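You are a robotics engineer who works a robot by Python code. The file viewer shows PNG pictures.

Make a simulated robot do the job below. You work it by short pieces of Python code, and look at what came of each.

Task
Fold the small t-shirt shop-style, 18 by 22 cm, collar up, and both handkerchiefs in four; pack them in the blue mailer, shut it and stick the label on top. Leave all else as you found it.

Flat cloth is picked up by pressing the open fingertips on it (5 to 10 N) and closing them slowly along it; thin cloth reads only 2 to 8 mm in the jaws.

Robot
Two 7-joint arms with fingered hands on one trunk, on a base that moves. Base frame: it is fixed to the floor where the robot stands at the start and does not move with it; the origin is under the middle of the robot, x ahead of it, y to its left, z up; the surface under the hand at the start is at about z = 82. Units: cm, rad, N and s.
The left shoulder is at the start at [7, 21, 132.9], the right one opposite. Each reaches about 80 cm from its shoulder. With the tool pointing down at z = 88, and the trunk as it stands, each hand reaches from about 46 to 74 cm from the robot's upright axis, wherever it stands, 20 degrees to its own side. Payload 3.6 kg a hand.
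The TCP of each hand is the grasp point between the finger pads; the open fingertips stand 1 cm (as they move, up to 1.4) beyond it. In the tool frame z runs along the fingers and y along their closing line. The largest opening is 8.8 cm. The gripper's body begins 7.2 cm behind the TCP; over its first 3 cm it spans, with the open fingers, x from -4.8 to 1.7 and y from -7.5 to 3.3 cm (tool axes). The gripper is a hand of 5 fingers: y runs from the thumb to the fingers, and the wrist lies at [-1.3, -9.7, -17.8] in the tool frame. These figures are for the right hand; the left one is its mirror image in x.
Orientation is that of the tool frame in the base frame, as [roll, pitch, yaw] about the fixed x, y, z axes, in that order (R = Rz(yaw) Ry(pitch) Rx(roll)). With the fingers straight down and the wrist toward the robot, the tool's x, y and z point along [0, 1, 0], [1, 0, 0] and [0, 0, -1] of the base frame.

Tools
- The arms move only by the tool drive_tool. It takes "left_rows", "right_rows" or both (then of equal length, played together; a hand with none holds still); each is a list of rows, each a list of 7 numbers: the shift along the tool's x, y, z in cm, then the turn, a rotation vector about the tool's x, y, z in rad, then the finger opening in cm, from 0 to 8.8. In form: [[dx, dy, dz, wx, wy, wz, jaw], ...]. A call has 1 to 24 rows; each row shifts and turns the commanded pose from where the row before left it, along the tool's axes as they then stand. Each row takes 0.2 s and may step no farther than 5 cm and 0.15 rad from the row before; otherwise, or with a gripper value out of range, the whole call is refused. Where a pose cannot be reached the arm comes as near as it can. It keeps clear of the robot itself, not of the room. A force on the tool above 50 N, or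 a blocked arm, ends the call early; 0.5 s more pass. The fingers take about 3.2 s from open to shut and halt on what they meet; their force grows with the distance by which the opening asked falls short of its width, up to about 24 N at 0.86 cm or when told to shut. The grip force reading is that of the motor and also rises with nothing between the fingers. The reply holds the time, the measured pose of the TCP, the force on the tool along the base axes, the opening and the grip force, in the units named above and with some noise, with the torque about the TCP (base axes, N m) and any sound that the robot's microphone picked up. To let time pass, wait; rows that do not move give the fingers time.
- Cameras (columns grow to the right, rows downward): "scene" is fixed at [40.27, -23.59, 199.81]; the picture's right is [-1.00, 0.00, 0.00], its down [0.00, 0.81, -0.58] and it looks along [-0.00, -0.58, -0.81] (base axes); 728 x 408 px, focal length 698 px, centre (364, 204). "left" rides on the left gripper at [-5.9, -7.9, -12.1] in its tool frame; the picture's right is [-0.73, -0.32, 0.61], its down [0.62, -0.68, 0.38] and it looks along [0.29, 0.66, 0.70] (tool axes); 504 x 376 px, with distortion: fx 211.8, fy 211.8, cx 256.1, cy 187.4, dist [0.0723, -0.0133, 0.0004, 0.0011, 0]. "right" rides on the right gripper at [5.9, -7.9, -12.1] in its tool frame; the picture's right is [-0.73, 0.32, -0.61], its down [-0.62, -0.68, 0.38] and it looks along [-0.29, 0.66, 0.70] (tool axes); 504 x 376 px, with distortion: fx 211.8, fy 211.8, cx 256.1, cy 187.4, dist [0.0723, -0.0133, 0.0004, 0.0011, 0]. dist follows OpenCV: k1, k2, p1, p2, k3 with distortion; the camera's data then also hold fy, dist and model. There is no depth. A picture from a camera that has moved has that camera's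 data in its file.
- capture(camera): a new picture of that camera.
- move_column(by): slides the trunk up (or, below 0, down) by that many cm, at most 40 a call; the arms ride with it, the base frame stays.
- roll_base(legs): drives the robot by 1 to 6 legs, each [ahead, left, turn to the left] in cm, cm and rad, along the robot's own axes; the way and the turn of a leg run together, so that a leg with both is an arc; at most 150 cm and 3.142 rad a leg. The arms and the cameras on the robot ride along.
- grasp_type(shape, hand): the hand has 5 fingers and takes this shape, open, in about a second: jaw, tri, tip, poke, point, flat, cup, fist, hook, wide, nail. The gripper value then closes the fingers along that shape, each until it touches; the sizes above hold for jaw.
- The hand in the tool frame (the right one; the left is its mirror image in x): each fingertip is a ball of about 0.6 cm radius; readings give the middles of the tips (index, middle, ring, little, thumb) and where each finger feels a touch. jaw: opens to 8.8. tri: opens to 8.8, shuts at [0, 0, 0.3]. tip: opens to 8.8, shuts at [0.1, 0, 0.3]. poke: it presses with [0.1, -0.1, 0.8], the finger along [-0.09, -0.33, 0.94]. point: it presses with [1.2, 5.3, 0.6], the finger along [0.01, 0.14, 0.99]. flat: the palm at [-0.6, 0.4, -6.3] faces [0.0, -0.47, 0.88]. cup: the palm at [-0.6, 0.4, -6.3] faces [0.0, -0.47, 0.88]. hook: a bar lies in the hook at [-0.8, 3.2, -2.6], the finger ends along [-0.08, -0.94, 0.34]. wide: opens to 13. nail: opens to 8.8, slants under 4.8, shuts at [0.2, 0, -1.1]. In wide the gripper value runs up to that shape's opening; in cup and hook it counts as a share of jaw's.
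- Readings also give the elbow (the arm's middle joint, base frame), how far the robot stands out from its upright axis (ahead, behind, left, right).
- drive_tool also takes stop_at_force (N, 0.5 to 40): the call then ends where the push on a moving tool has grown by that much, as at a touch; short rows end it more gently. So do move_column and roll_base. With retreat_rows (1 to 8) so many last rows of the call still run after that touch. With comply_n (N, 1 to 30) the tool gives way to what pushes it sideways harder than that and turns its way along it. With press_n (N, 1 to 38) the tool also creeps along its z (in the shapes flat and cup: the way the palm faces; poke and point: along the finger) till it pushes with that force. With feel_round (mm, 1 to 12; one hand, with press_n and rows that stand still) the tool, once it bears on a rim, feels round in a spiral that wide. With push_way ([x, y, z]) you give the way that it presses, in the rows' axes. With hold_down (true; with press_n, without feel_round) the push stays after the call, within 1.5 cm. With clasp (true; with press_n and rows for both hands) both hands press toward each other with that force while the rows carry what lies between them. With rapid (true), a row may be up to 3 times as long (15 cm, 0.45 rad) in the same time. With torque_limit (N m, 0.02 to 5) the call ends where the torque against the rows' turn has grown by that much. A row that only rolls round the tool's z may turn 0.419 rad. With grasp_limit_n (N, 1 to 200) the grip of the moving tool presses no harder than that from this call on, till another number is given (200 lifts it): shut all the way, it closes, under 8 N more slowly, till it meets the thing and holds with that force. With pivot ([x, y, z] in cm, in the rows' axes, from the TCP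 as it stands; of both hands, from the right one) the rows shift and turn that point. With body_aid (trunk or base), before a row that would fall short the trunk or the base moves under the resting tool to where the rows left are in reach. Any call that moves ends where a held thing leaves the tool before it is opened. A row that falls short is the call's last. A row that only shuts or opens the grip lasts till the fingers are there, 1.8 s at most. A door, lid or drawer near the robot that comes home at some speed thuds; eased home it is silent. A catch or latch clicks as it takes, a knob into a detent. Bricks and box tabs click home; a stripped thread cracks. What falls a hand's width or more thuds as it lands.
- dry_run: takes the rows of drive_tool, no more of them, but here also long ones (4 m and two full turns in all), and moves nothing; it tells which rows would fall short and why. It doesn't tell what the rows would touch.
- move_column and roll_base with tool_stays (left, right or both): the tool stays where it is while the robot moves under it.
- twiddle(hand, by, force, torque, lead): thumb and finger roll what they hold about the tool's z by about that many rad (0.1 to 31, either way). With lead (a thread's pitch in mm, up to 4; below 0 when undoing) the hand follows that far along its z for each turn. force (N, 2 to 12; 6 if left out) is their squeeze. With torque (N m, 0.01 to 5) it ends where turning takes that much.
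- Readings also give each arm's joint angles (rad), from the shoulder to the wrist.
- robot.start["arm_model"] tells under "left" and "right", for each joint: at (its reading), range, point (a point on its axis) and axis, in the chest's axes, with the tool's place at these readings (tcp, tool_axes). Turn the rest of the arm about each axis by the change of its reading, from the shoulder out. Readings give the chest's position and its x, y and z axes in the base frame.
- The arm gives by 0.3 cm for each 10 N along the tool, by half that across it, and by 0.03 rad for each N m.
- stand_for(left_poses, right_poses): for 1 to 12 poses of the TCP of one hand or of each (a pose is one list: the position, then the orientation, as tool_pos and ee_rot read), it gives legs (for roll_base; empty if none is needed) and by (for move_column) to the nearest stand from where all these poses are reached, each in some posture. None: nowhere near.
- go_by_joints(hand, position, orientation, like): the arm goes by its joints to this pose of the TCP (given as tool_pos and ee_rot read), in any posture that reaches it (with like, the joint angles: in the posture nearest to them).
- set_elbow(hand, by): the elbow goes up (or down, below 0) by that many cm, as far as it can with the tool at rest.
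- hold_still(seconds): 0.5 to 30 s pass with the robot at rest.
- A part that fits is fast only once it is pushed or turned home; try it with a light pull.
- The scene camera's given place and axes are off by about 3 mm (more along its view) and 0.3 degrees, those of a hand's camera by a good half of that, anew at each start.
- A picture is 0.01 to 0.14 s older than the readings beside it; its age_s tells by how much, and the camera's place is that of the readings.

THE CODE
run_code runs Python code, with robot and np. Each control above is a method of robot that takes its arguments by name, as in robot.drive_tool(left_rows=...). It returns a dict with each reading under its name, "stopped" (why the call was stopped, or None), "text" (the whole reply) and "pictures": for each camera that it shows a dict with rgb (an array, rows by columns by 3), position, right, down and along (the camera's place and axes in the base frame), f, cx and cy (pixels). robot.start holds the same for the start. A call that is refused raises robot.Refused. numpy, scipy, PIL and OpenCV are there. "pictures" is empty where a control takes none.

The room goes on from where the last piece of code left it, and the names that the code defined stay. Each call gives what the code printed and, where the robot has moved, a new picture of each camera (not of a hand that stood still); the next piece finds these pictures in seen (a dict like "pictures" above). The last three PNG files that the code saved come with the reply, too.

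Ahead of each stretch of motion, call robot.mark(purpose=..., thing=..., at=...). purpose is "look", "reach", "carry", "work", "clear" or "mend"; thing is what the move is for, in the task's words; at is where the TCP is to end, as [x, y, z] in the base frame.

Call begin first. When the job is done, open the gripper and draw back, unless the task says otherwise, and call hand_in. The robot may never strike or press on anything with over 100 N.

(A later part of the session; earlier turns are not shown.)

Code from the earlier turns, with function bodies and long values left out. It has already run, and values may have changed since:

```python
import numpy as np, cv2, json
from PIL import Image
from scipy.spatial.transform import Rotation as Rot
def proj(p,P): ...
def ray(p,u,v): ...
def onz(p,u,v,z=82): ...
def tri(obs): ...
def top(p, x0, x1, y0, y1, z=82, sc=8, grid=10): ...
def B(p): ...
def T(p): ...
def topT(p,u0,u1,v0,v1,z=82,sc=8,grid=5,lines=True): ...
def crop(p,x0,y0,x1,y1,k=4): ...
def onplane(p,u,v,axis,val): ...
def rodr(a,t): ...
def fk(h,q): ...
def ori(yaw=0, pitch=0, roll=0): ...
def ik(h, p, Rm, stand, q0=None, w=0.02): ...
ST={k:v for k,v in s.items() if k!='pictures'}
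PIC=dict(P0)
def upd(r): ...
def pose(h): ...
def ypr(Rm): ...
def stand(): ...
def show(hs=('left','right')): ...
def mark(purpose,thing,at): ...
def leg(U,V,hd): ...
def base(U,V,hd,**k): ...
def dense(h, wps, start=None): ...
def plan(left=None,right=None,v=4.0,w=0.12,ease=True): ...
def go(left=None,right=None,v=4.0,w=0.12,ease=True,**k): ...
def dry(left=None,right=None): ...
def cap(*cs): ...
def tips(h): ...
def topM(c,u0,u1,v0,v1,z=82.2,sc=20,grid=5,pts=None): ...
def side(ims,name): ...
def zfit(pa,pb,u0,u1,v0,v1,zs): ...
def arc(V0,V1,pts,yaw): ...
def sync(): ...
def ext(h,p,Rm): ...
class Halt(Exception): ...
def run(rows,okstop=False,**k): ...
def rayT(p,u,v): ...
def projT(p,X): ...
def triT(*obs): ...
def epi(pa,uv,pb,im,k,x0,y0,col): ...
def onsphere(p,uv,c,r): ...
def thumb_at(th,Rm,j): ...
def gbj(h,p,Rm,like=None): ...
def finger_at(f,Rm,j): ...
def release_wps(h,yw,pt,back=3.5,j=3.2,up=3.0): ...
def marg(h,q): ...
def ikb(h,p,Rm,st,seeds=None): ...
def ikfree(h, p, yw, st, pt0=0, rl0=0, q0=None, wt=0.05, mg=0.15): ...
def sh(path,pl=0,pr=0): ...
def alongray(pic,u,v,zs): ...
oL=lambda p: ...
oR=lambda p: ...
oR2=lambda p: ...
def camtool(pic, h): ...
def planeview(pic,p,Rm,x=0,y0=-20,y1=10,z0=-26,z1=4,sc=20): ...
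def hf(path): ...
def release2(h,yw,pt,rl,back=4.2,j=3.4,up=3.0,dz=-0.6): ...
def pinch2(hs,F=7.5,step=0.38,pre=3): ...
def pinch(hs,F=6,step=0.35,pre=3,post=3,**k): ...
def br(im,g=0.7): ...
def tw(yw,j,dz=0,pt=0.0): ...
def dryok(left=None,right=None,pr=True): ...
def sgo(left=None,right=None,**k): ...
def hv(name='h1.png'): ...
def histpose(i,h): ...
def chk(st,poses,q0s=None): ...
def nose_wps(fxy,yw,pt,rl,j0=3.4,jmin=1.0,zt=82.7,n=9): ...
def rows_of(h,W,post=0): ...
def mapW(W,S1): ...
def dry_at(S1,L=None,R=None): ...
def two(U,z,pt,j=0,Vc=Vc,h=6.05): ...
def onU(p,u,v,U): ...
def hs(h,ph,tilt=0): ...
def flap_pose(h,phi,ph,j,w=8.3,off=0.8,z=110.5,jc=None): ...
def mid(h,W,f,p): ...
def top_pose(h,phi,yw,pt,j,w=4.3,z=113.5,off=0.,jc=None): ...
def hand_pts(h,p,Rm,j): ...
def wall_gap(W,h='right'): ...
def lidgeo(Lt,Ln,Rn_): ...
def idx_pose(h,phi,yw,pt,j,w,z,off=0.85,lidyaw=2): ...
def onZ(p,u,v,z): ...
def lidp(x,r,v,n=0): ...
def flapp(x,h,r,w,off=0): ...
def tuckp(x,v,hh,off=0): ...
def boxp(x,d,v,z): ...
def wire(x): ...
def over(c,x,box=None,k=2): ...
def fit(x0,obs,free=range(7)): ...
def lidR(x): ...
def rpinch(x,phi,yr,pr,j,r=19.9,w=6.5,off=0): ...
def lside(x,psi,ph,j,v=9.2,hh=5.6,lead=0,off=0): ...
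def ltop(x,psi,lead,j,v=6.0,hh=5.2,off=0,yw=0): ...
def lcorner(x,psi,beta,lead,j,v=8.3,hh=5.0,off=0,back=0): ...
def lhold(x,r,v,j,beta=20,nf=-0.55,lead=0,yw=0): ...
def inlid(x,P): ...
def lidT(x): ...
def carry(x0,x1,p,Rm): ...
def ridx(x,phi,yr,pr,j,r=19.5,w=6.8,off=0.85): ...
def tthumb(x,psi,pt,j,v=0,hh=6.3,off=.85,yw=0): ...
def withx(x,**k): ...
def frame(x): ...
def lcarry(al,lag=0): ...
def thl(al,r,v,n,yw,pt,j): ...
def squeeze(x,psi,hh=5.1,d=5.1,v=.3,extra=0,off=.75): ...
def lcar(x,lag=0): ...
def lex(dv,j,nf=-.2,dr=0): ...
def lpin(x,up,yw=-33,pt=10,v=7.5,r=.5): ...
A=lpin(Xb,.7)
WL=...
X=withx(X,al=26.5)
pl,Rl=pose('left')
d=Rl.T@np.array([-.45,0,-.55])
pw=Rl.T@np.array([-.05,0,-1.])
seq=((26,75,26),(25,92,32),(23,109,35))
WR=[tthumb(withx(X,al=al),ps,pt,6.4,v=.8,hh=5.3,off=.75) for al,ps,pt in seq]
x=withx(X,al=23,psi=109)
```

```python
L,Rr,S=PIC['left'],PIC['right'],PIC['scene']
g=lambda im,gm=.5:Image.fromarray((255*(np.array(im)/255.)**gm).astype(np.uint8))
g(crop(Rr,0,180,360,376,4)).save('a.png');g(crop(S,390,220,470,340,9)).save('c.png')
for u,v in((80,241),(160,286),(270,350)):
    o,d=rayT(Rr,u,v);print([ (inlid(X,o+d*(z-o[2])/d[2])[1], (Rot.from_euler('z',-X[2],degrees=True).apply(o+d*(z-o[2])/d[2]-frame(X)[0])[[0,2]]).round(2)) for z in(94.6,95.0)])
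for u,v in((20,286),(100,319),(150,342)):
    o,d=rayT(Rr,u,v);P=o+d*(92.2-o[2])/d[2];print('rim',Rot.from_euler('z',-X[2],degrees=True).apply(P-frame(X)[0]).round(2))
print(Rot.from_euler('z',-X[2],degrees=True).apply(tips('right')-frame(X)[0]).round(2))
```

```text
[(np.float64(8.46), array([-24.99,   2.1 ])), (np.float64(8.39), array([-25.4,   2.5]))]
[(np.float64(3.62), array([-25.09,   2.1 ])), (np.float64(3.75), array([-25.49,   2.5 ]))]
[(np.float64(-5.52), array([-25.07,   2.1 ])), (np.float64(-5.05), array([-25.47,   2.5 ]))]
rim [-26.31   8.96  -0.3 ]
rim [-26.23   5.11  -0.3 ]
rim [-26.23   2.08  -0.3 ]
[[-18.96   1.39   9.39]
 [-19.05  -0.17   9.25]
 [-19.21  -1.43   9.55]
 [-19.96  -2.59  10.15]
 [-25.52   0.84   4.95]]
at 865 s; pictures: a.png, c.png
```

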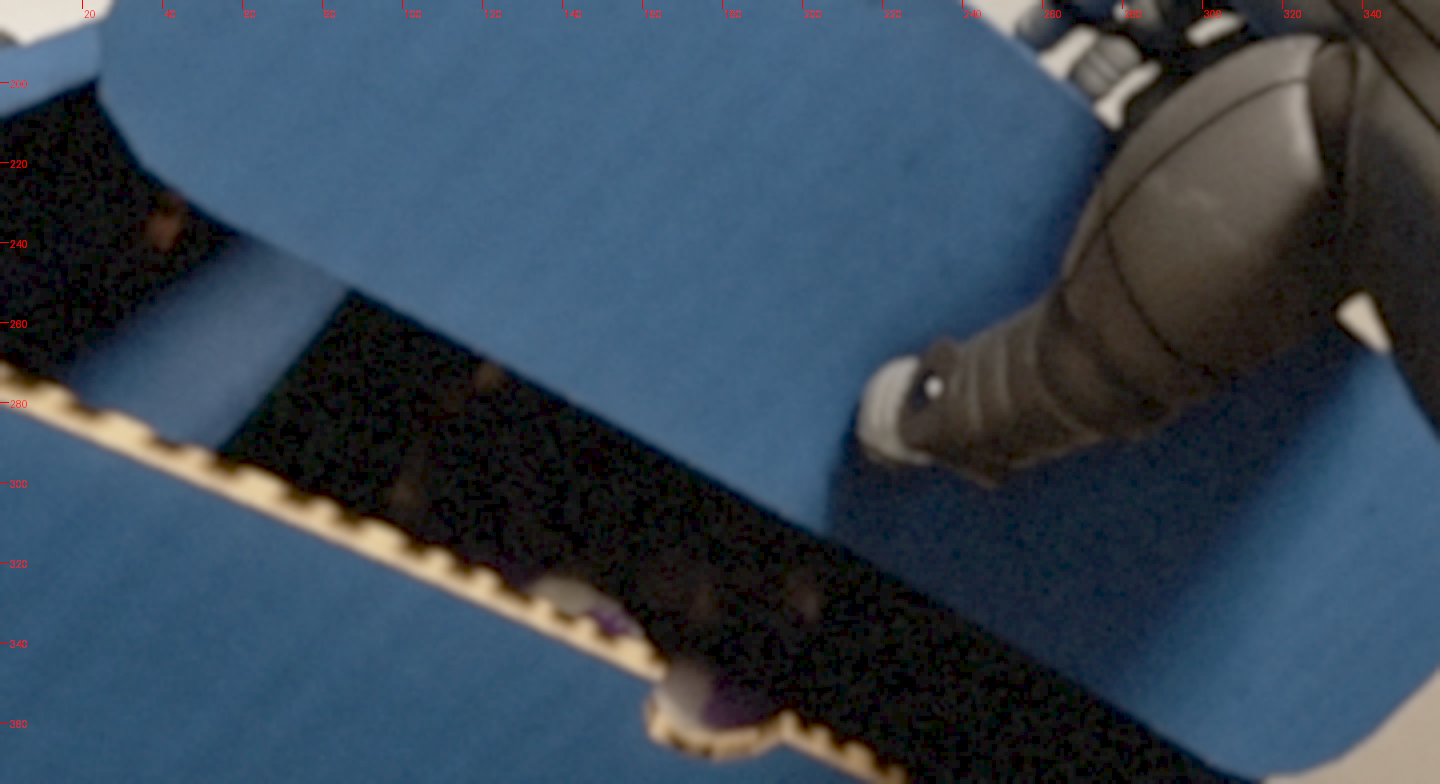

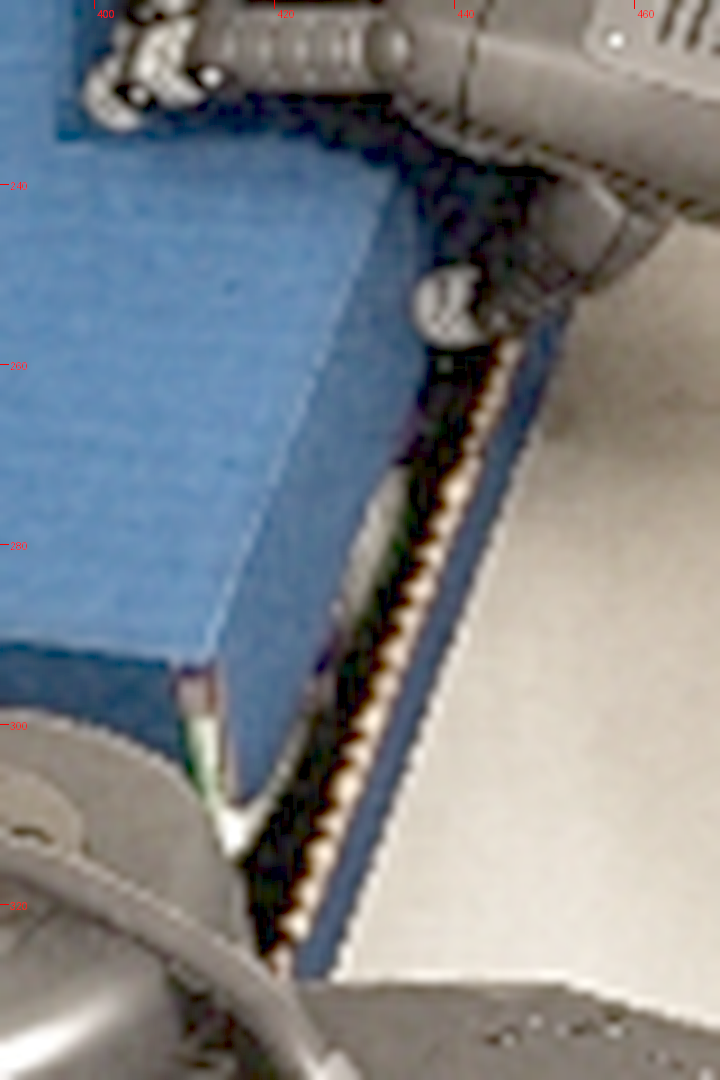

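```python
X=withx(X,al=22.7,psi=105)
pr,Rr_=pose('right')
WR=[(*carry(X,withx(X,al=a),pr,Rr_),6.4) for a in(18,13.2)]
WR=[(w[0]+[.1,-.15*(i+1),0],w[1],w[2]) for i,w in enumerate(WR)]
mark('work','tuck flap of the blue mailer',WR[-1][0])
sgo(None,WR,v=.7,w=0.05,stop_at_force=6,okstop=True)
show();print([l for l in ST['text'].split('\n') if 'touch' in l]);cap()
x=withx(X,al=13.2)
side([g(Image.fromarray(PIC['right']['rgb']).resize((882,658)),.6),over('scene',x,(260,160,490,360),3)],'b.png')
print(inlid(x,tips('right')))
```

```text
right joints allow a turn about the tool's z of: [0.0, -2.094]|stops so far: 1, the hardest at 50 N
t 866.8 stand [ 20.97 -50.75 -10.08 139.53] stopped None
left [ 86.89 -59.08  92.92] ypr [-33.   10.3   0. ] F [ 5.  -0.8  9.5] w 0.0 gf 4.6 elb [ 59. -35. 125.] q [ 1.12  0.13 -1.94  0.72  0.65 -0.26  1.1 ]
right [ 64.03 -66.72  96.06] ypr [ 2.1 44.4  0.3] F [-4.2  1.4  1.2] w 6.27 gf 0.1 elb [ 16. -69. 110.] q [-0.37 -0.03 -0.2   1.75 -0.96  0.04  0.85]
['left_touch: [[-0.47, 0.08, 0.28], -, -, -, [0.1, -0.15, 0.28]]', 'right_touch: [-, -, -, -, [0.01, -3.5, 0.5]]']
[[20.99  1.13 -1.35]
 [21.02 -0.43 -1.19]
 [21.29 -1.69 -1.4 ]
 [22.22 -2.84 -1.66]
 [25.16  0.63  5.23]]
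at 867 s; pictures: scene, right, b.png
```

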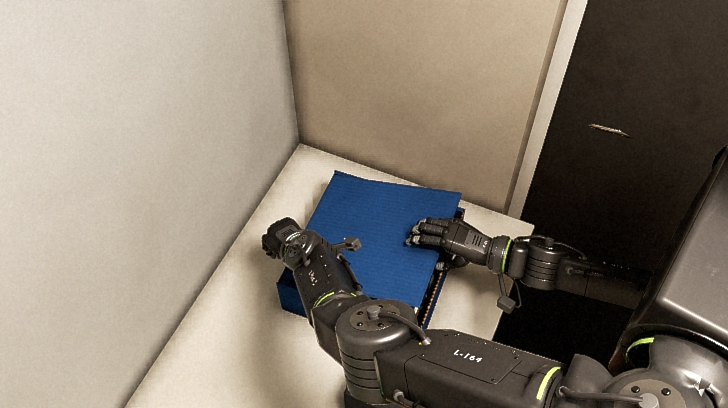

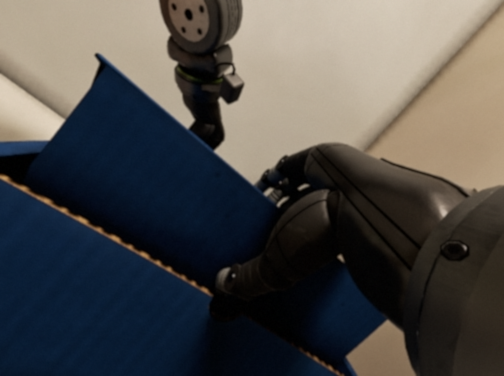

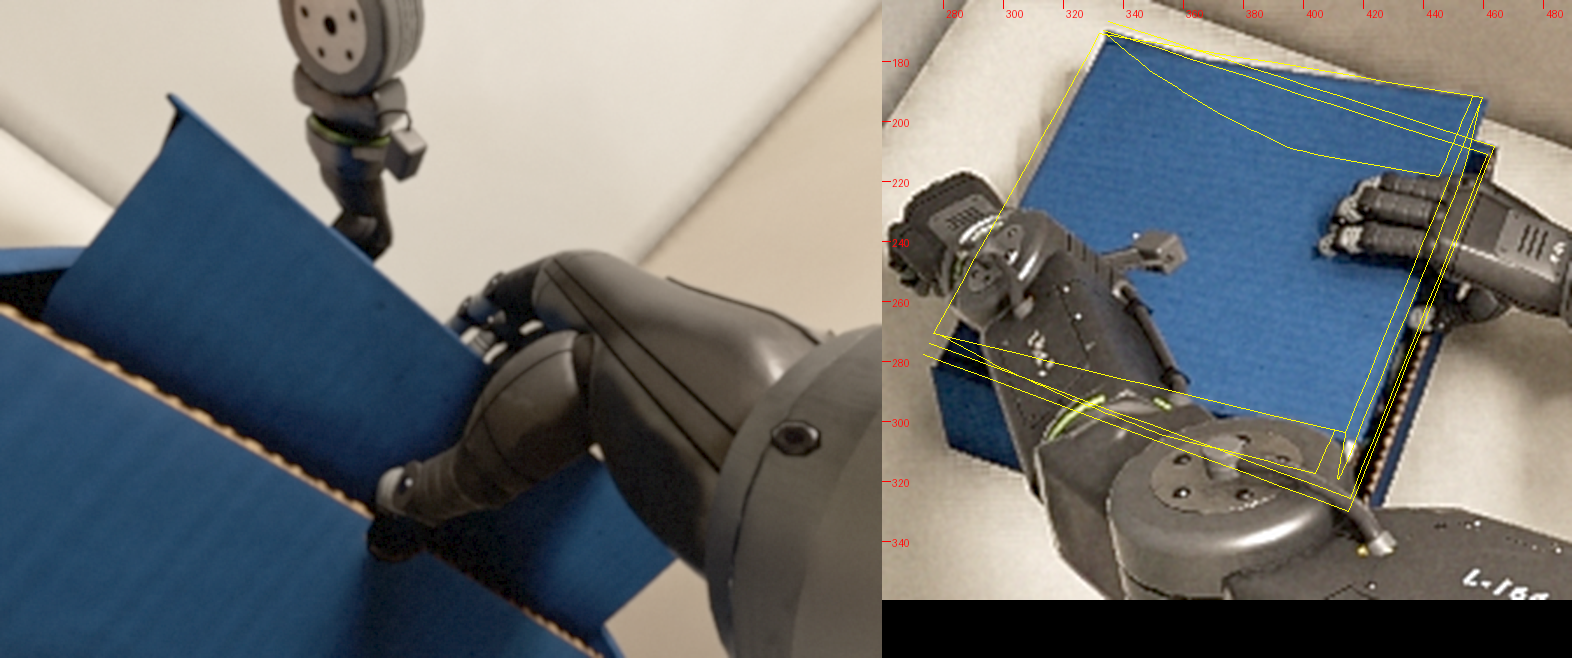

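```python
def fpush(al,pt,j,r=21.0,v=.55,n=-.72):
    x=withx(X,al=al);Rm=ori(x[2],pt,0);return (lidp(x,r,v,n)-Rm@np.array([0,j/2+.6,.3]),Rm,j)
WR=[fpush(12.4,33,6.7),fpush(8.5,19,7),fpush(3,13,7),fpush(-1.5,12,7)]
mark('work','lid of the blue mailer',WR[-1][0])
r=sgo(None,WR,v=[.9,1,.9,.45],w=0.09,stop_at_force=11,okstop=True)
show();print([l for l in ST['text'].split('\n') if 'touch' in l or 'sound' in l or 'click' in l]);cap()
x=withx(X,al=0,psi=90)
side([g(Image.fromarray(PIC['right']['rgb']).resize((882,658)),.6),over('scene',x,(260,160,490,360),3)],'b.png')
print(inlid(x,tips('right')))
```

```text
right joints allow a turn about the tool's z of: [0.873, -1.222]|stops so far: 1, the hardest at 50 N
t 870.2 stand [ 20.97 -50.75 -10.08 139.59] stopped None
left [ 86.75 -59.18  91.43] ypr [-33.1  10.   -0.1] F [2.8 0.2 9. ] w 0.0 gf 2.9 elb [ 58. -36. 124.] q [ 1.09  0.08 -1.97  0.62  0.71 -0.2   1.06]
right [ 62.18 -67.04  92.17] ypr [ 2.5 12.5 -0.2] F [-0.8  0.4  1.2] w 6.78 gf 0.0 elb [ 23. -83. 111.] q [-0.05  0.41 -0.67  1.86 -0.23 -0.83  0.7 ]
['left_touch: [-, -, -, -, [-0.22, -0.88, -1.18]]', 'right_touch: [-, [-0.63, 4.11, 1.05], -, -, -]']
[[20.71  0.96 -0.35]
 [20.94 -0.59 -0.16]
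 [21.06 -1.9  -0.56]
 [21.41 -3.12 -1.6 ]
 [28.92  0.32  1.39]]
at 871 s; pictures: scene, right, left, b.png
```

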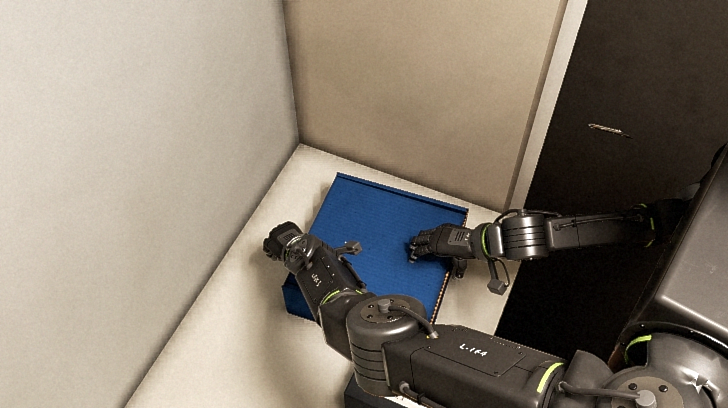

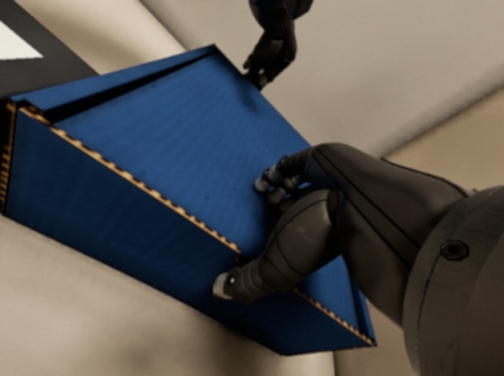

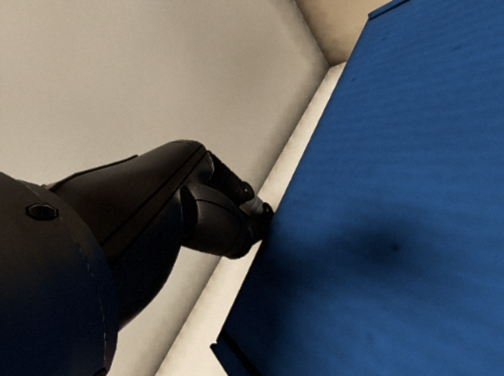

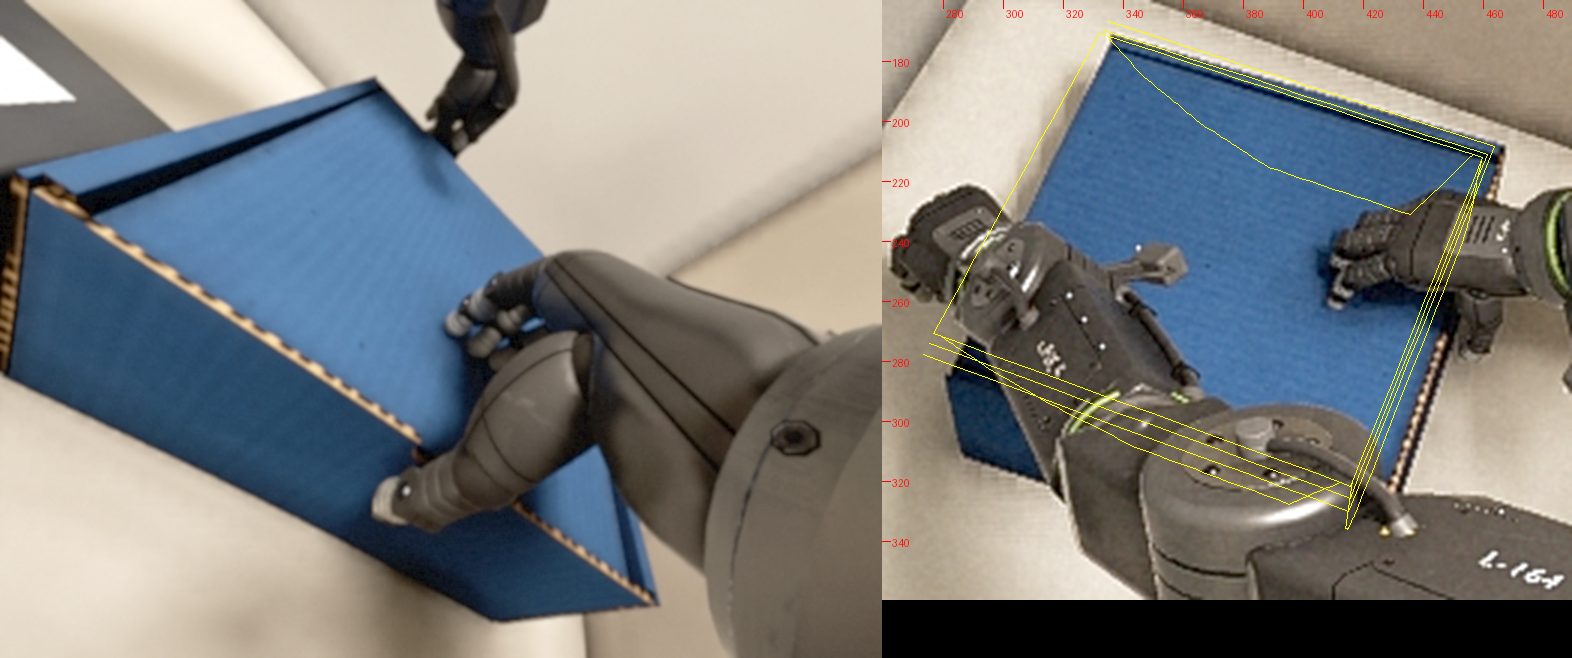

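```python
pl,Rl=pose('left');pr,Rr_=pose('right')
WL=[(pl+[.3,0,4],Rl,.8),(np.array([78,-51,103.]),ori(-22,28),2.2),(np.array([66,-44,101.]),ori(-10,45),3.2)]
WR=[(pr+[0,0,2.5],Rr_,6.5),(pr+[1.5,-.5,7],ori(2,25),4),(pr+[3,-1,9],ori(2,32),2)]
mark('clear','lid of the blue mailer',WL[-1][0])
sgo(WL,WR,v=[2,4,4],w=0.12)
show();cap();hv('h1.png');crop(PIC['scene'],240,140,520,408,4).save('s1.png')
```

```text
left joints allow a turn about the tool's z of: [4.189, -1.571]|right joints allow a turn about the tool's z of: [0.698, -1.745]|stops so far: 1, the hardest at 50 N
t 874.1 stand [ 20.97 -50.75 -10.08 139.63] stopped None
left [ 65.8  -43.95 100.63] ypr [-10.2  45.3  -0. ] F [ 0.4 -0.2 -1.8] w 3.06 gf 0.0 elb [ 44. -13. 118.] q [ 0.35  0.81 -1.45  1.99 -1.06 -1.29  1.87]
right [ 65.24 -67.97 101.1 ] ypr [ 2.3 31.7  0.2] F [-1.   0.7 -0.7] w 2.02 gf 0.1 elb [ 21. -83. 111.] q [-0.12  0.42 -0.57  2.02 -0.46 -0.65  0.81]
at 874 s; pictures: scene, right, left, h1.png, s1.png
```

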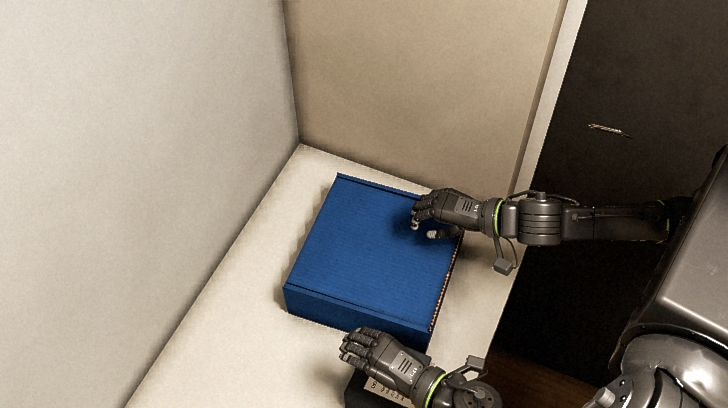

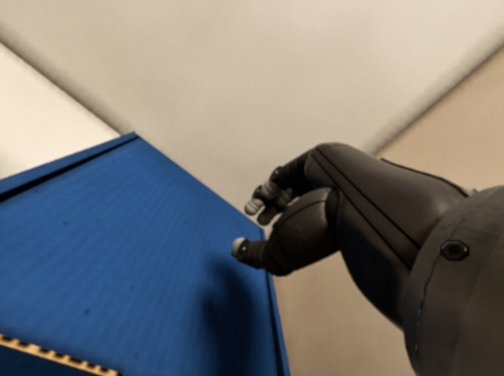

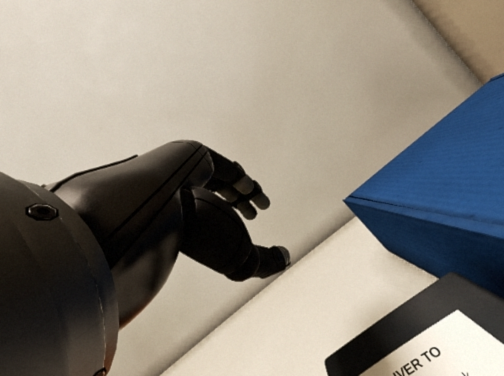

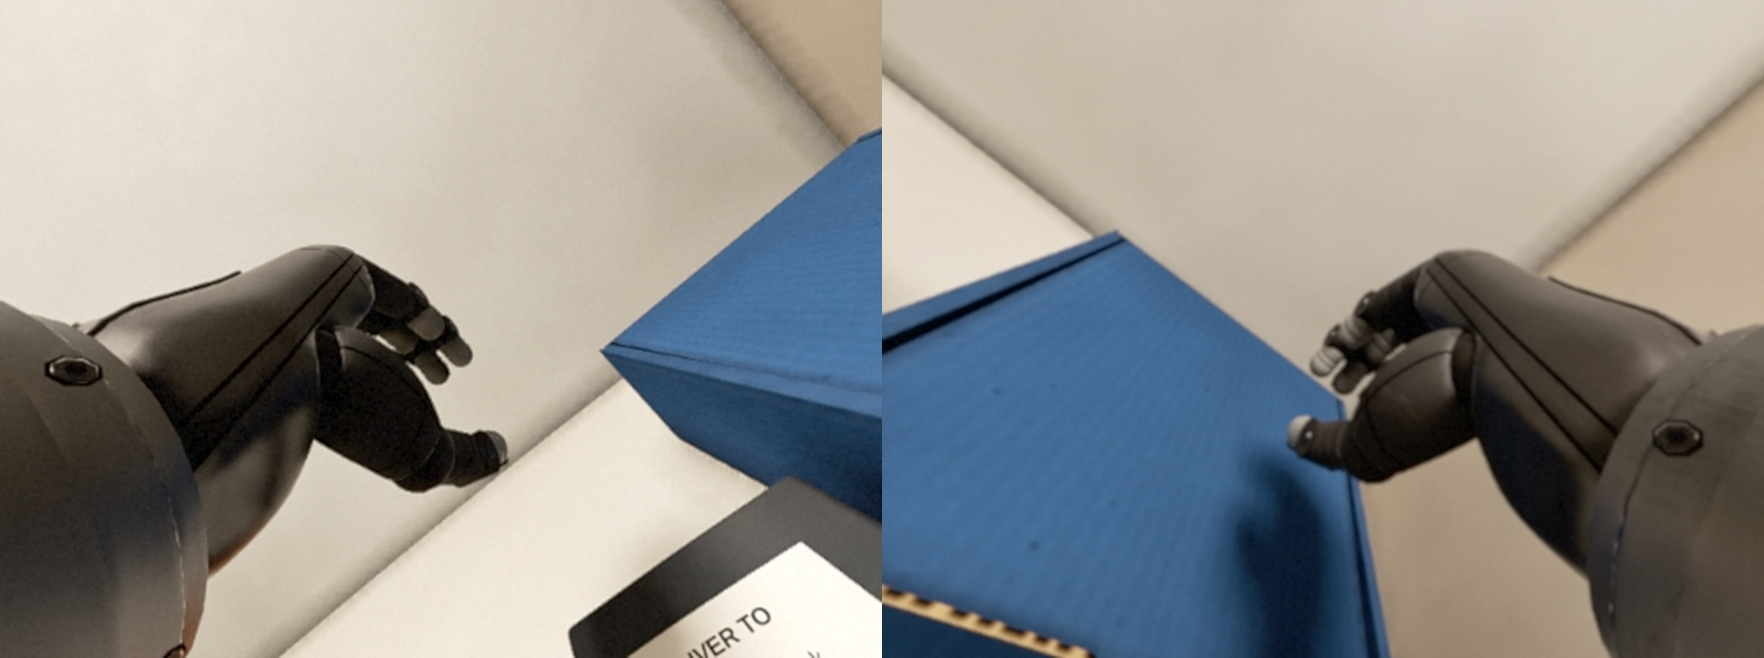

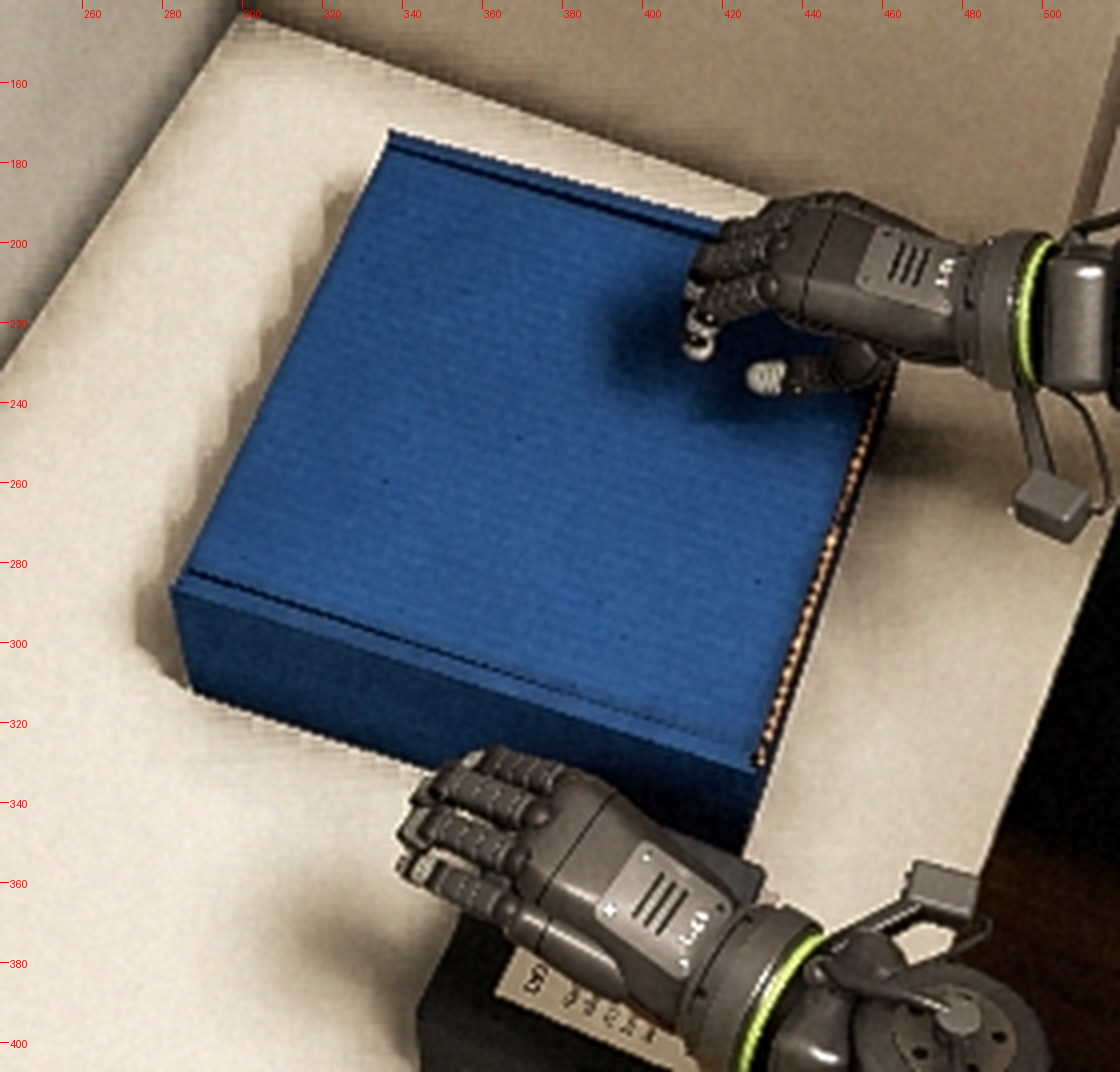

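```python
for k,(u,v) in {'BL':(282,286),'BR':(336.5,171.5),'FL':(428.5,332)}.items(): print(k,onZ(PIC['scene'],u,v,92.2))
for st in([7.2,-48.3,-10,131.6],[7.2,-48.3,-10,126],[3,-47.6,-10,126]):
    print(st)
    chk(st,{'left':[(np.array(p,float),ori(*o)) for p,o in(((49,-44,91),(-20,72)),((54,-45,90.2),(-20,72)),((47,-45,93),(-20,68)),((68,-66,95),(-18,55)))],'right':[(np.array(p,float),ori(*o)) for p,o in(((77,-66.5,92.6),(25,25)),((77,-66.5,92.6),(10,35)),((67,-66.5,92.6),(10,25)))]})
```

```text
BL [ 84.3 -52.   92.2]
BR [ 86.9 -78.8  92.2]
FL [ 57.8 -54.6  92.2]
[7.2, -48.3, -10, 131.6]
l [ 49. -44.  91.] e 0.0 q [-0.23  0.44 -0.74  1.55 -2.31 -0.98  2.53] mg 0.44 6 elb [ 15. -17. 103.] wr [ 31. -36.  87.]
l [ 54. -45.  90.] e 0.0 q [-0.07  0.41 -0.78  1.41 -2.25 -0.96  2.56] mg 0.44 7 elb [ 20. -19. 102.] wr [ 36. -37.  86.]
l [ 47. -45.  93.] e 0.0 q [-0.3   0.47 -0.74  1.73 -2.19 -0.88  2.36] mg 0.53 6 elb [ 14. -16. 104.] wr [ 29. -37.  91.]
l [ 68. -66.  95.] e 0.0 q [ 0.54 -0.05 -1.02  0.98 -1.42 -0.75  1.94] mg 0.36 2 elb [ 34. -35. 106.] wr [ 49. -59.  97.]
r [ 77. -66.  93.] e 0.0 q [ 0.83 -0.1   0.06  0.55  0.87 -0.6  -1.17] mg 0.3 2 elb [ 35. -71. 113.] wr [ 63. -75. 105.]
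r [ 77. -66.  93.] e 0.0 q [ 0.63 -0.11 -0.08  0.78  0.83 -0.27 -0.92] mg 0.29 2 elb [ 31. -70. 109.] wr [ 59. -71. 102.]
r [ 67. -66.  93.] e 0.0 q [ 0.33  0.12 -0.36  1.43  0.24 -0.62 -0.02] mg 0.52 2 elb [ 22. -75. 104.] wr [ 51. -71. 105.]
[7.2, -48.3, -10, 126]
l [ 49. -44.  91.] e 0.0 q [-0.29  0.5  -0.69  1.81 -2.19 -0.86  2.37] mg 0.56 6 elb [ 14. -15.  99.] wr [ 31. -36.  87.]
l [ 54. -45.  90.] e 0.0 q [-0.12  0.48 -0.74  1.68 -2.12 -0.84  2.39] mg 0.57 6 elb [ 19. -16.  98.] wr [ 36. -37.  86.]
l [ 47. -45.  93.] e 0.0 q [-0.35  0.52 -0.7   1.97 -2.05 -0.78  2.17] mg 0.54 4 elb [ 13. -14.  99.] wr [ 29. -37.  91.]
l [ 68. -66.  95.] e 0.0 q [ 0.52 -0.   -0.95  1.23 -1.22 -0.73  1.62] mg 0.4 2 elb [ 34. -34. 100.] wr [ 49. -59.  97.]
r [ 77. -66.  93.] e 0.0 q [ 0.77 -0.   -0.19  0.86  0.79 -0.7  -0.77] mg 0.4 2 elb [ 34. -73. 106.] wr [ 63. -75. 105.]
r [ 77. -66.  93.] e 0.0 q [ 0.61 -0.01 -0.27  1.04  0.42 -0.4  -0.28] mg 0.39 2 elb [ 30. -72. 103.] wr [ 59. -71. 102.]
r [ 67. -66.  93.] e 0.0 q [ 0.37  0.16 -0.39  1.59  0.23 -0.79  0.07] mg 0.56 2 elb [ 23. -76.  99.] wr [ 51. -71. 105.]
[3, -47.6, -10, 126]
l [ 49. -44.  91.] e 0.0 q [-0.16  0.49 -0.72  1.73 -2.12 -0.83  2.36] mg 0.58 6 elb [ 14. -15.  98.] wr [ 31. -36.  87.]
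l [ 54. -45.  90.] e 0.0 q [ 0.01  0.46 -0.77  1.58 -2.07 -0.82  2.41] mg 0.59 6 elb [ 18. -17.  98.] wr [ 36. -37.  86.]
l [ 47. -45.  93.] e 0.0 q [-0.22  0.51 -0.71  1.9  -1.96 -0.75  2.15] mg 0.61 4 elb [ 12. -14.  98.] wr [ 29. -37.  91.]
l [ 68. -66.  95.] e 0.0 q [ 0.66 -0.05 -0.99  1.01 -1.24 -0.7   1.78] mg 0.35 2 elb [ 33. -35. 103.] wr [ 49. -59.  97.]
r [ 77. -66.  93.] e 0.59 q [ 1.12 -0.12  0.39  0.19  0.67 -0.55 -1.3 ] mg 0.16 4 elb [ 35. -72. 115.] wr [ 62. -74. 105.]
r [ 77. -66.  93.] e 0.0 q [ 0.82 -0.13 -0.03  0.64  0.72 -0.31 -0.83] mg 0.27 2 elb [ 31. -70. 107.] wr [ 59. -71. 102.]
r [ 67. -66.  93.] e 0.0 q [ 0.5   0.11 -0.37  1.38  0.28 -0.73 -0.  ] mg 0.52 2 elb [ 23. -75. 101.] wr [ 51. -71. 105.]
at 874 s; pictures: none, as the robot has not moved
```

```python
mark('reach','label',(52,-41.5,100.6))
upd(robot.roll_base(legs=[[-14,0,0]]));show();cap()
Image.fromarray(PIC['left']['rgb']).resize((1512,1128),Image.LANCZOS).save('a.png')
topM('left',46,72,-56,-34,z=90.2,sc=36,grid=2,pts=[]).save('b.png')
```

```text
t 876.2 stand [  7.54 -47.84 -10.14 139.63] stopped None
left [ 52.32 -41.55 100.53] ypr [-10.2  45.2   0. ] F [ 0.2 -0.1 -1. ] w 3.06 gf 0.0 elb [ 30. -10. 118.] q [ 0.35  0.81 -1.45  1.99 -1.06 -1.29  1.87]
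right [ 51.71 -65.58 101.07] ypr [ 2.3 31.7  0.2] F [-1.2  0.2 -0.3] w 2.02 gf 0.1 elb [  8. -81. 111.] q [-0.12  0.42 -0.57  2.02 -0.46 -0.65  0.81]
at 876 s; pictures: scene, right, left, a.png, b.png
```

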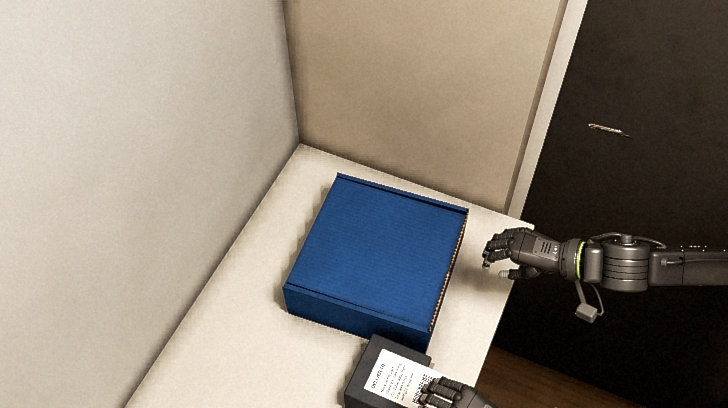

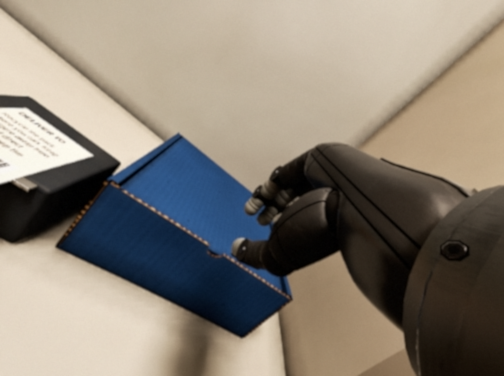

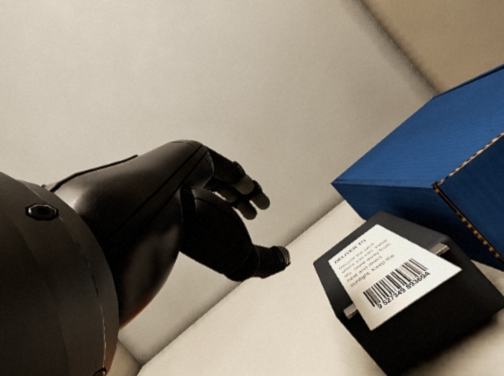

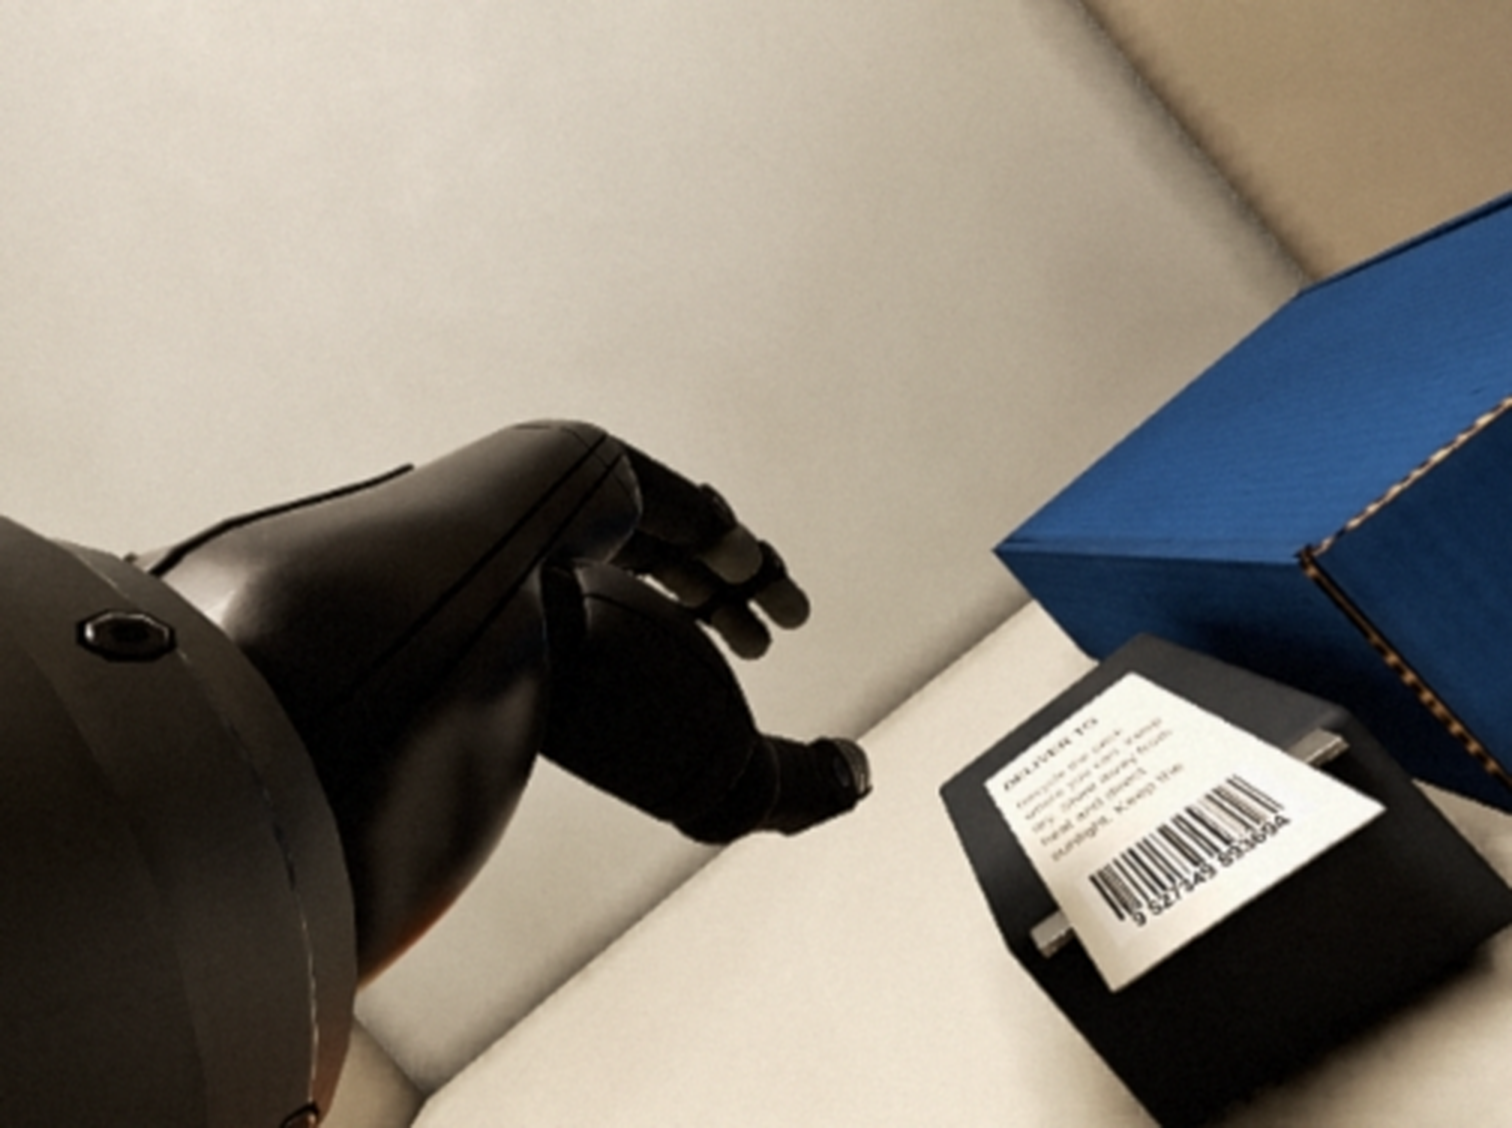

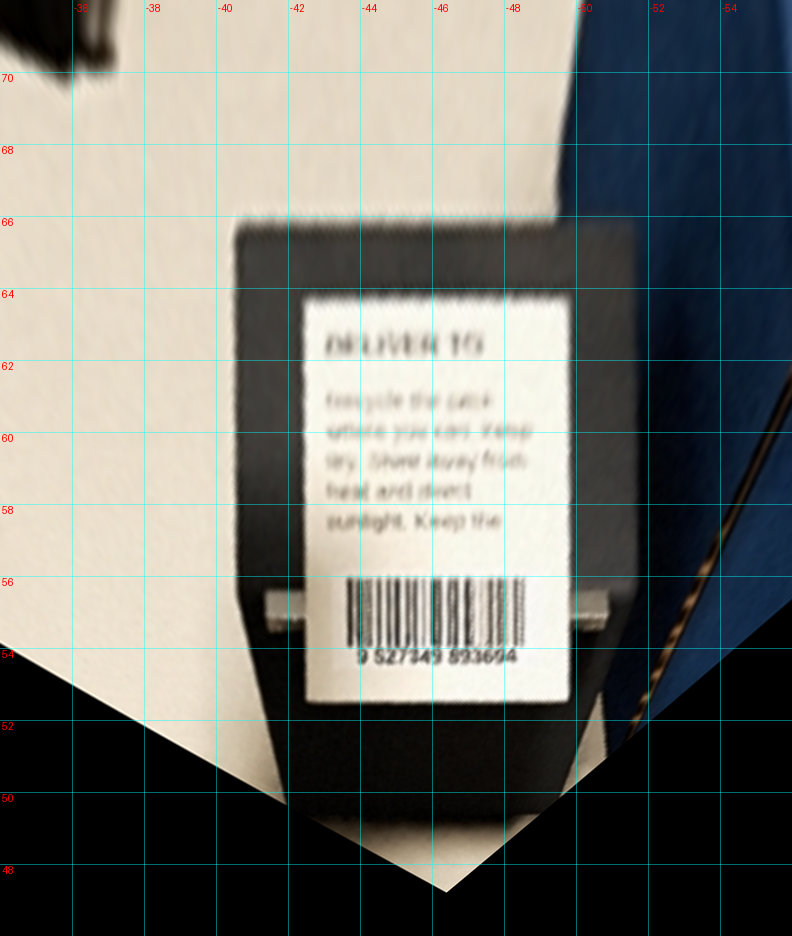

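```python
L,Rr,S=PIC['left'],PIC['right'],PIC['scene']
side([crop(L,310,205,480,345,5),crop(Rr,0,90,130,210,5)],'a.png')
for k,o in {'farR':[(L,376.7,223.5),(Rr,96,155)],'farL':[(L,328.2,259.6),(Rr,42,110)],'farR_s':[(L,376.7,223.5),(S,382,349)],'bar':[(L,449,247),(Rr,36,185)]}.items(): print(k,*triT(*o))
for z in(89.8,90.0,90.2,90.4): print(z,[onZ(L,u,v,z) for u,v in((461.5,268.5),(371,330),(376.7,223.5),(328.2,259.6))])
```

```text
farR [ 65.23 -50.05  89.57] [0.14, 0.14]
farL [ 67.17 -42.25  88.86] [0.34, 0.34]
farR_s [ 64.04 -49.7   89.94] [0.19, 0.19]
bar [ 56.24 -51.25  89.47] [0.41, 0.41]
89.8 [array([ 53. , -50. ,  89.8]), array([ 53. , -42.5,  89.8]), array([ 64.5, -50. ,  89.8]), array([ 64.6, -42.5,  89.8])]
90.0 [array([ 52.8, -49.9,  90. ]), array([ 52.7, -42.5,  90. ]), array([ 64.1, -49.9,  90. ]), array([ 64.2, -42.6,  90. ])]
90.2 [array([ 52.6, -49.8,  90.2]), array([ 52.5, -42.6,  90.2]), array([ 63.7, -49.8,  90.2]), array([ 63.8, -42.6,  90.2])]
90.4 [array([ 52.3, -49.7,  90.4]), array([ 52.3, -42.6,  90.4]), array([ 63.3, -49.7,  90.4]), array([ 63.4, -42.6,  90.4])]
at 876 s; pictures: a.png
```

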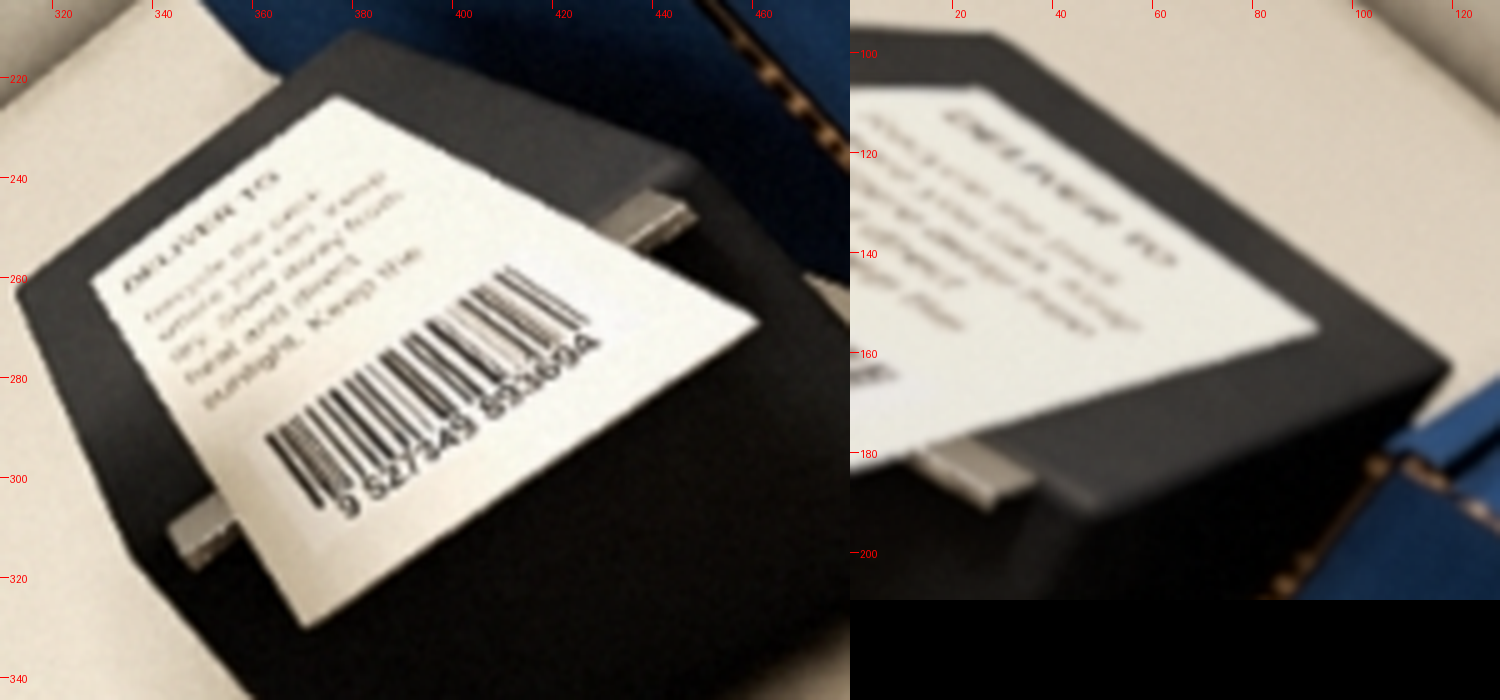

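```python
for k,o in {'farR':[(L,376.7,223.5),(Rr,93,154.5)],'farL':[(L,328.2,259.6),(Rr,25,107)],'bar':[(L,449,247.5),(Rr,28,189)]}.items(): print(k,*triT(*o))
L0=PIC['left']
WL=[(np.array([48.6,-44.9,100.1]),ori(-14,73),3.0)]
mark('reach','label',(48.6,-44.9,90.1))
sgo(WL,None,v=3,w=0.13)
upd(robot.move_column(by=-10,tool_stays='right'));show();cap()
Image.fromarray(PIC['left']['rgb']).resize((1512,1128),Image.LANCZOS).save('a.png')
```

```text
farR [ 64.72 -49.97  89.78] [0.09, 0.09]
farL [ 64.64 -42.5   89.84] [0.07, 0.07]
bar [ 55.87 -51.19  89.42] [0.16, 0.16]
left joints allow a turn about the tool's z of: [1.571, -1.745]|stops so far: 1, the hardest at 50 N
t 879.7 stand [  7.54 -47.84 -10.14 129.64] stopped None
left [ 48.48 -44.93  90.22] ypr [-13.3  73.2  -0.6] F [ 1.4 -0.4 -0.4] w 2.95 gf 0.0 elb [ 24. -15. 103.] q [ 0.1   0.57 -1.31  1.59 -1.82 -1.4   2.2 ]
right [ 51.63 -65.57 101.19] ypr [ 2.3 31.7  0.2] F [-0.8  0.5 -0.3] w 2.02 gf 0.1 elb [ 11. -83. 102.] q [ 0.01  0.49 -0.58  2.3  -0.24 -0.99  0.68]
at 880 s; pictures: scene, left, a.png
```

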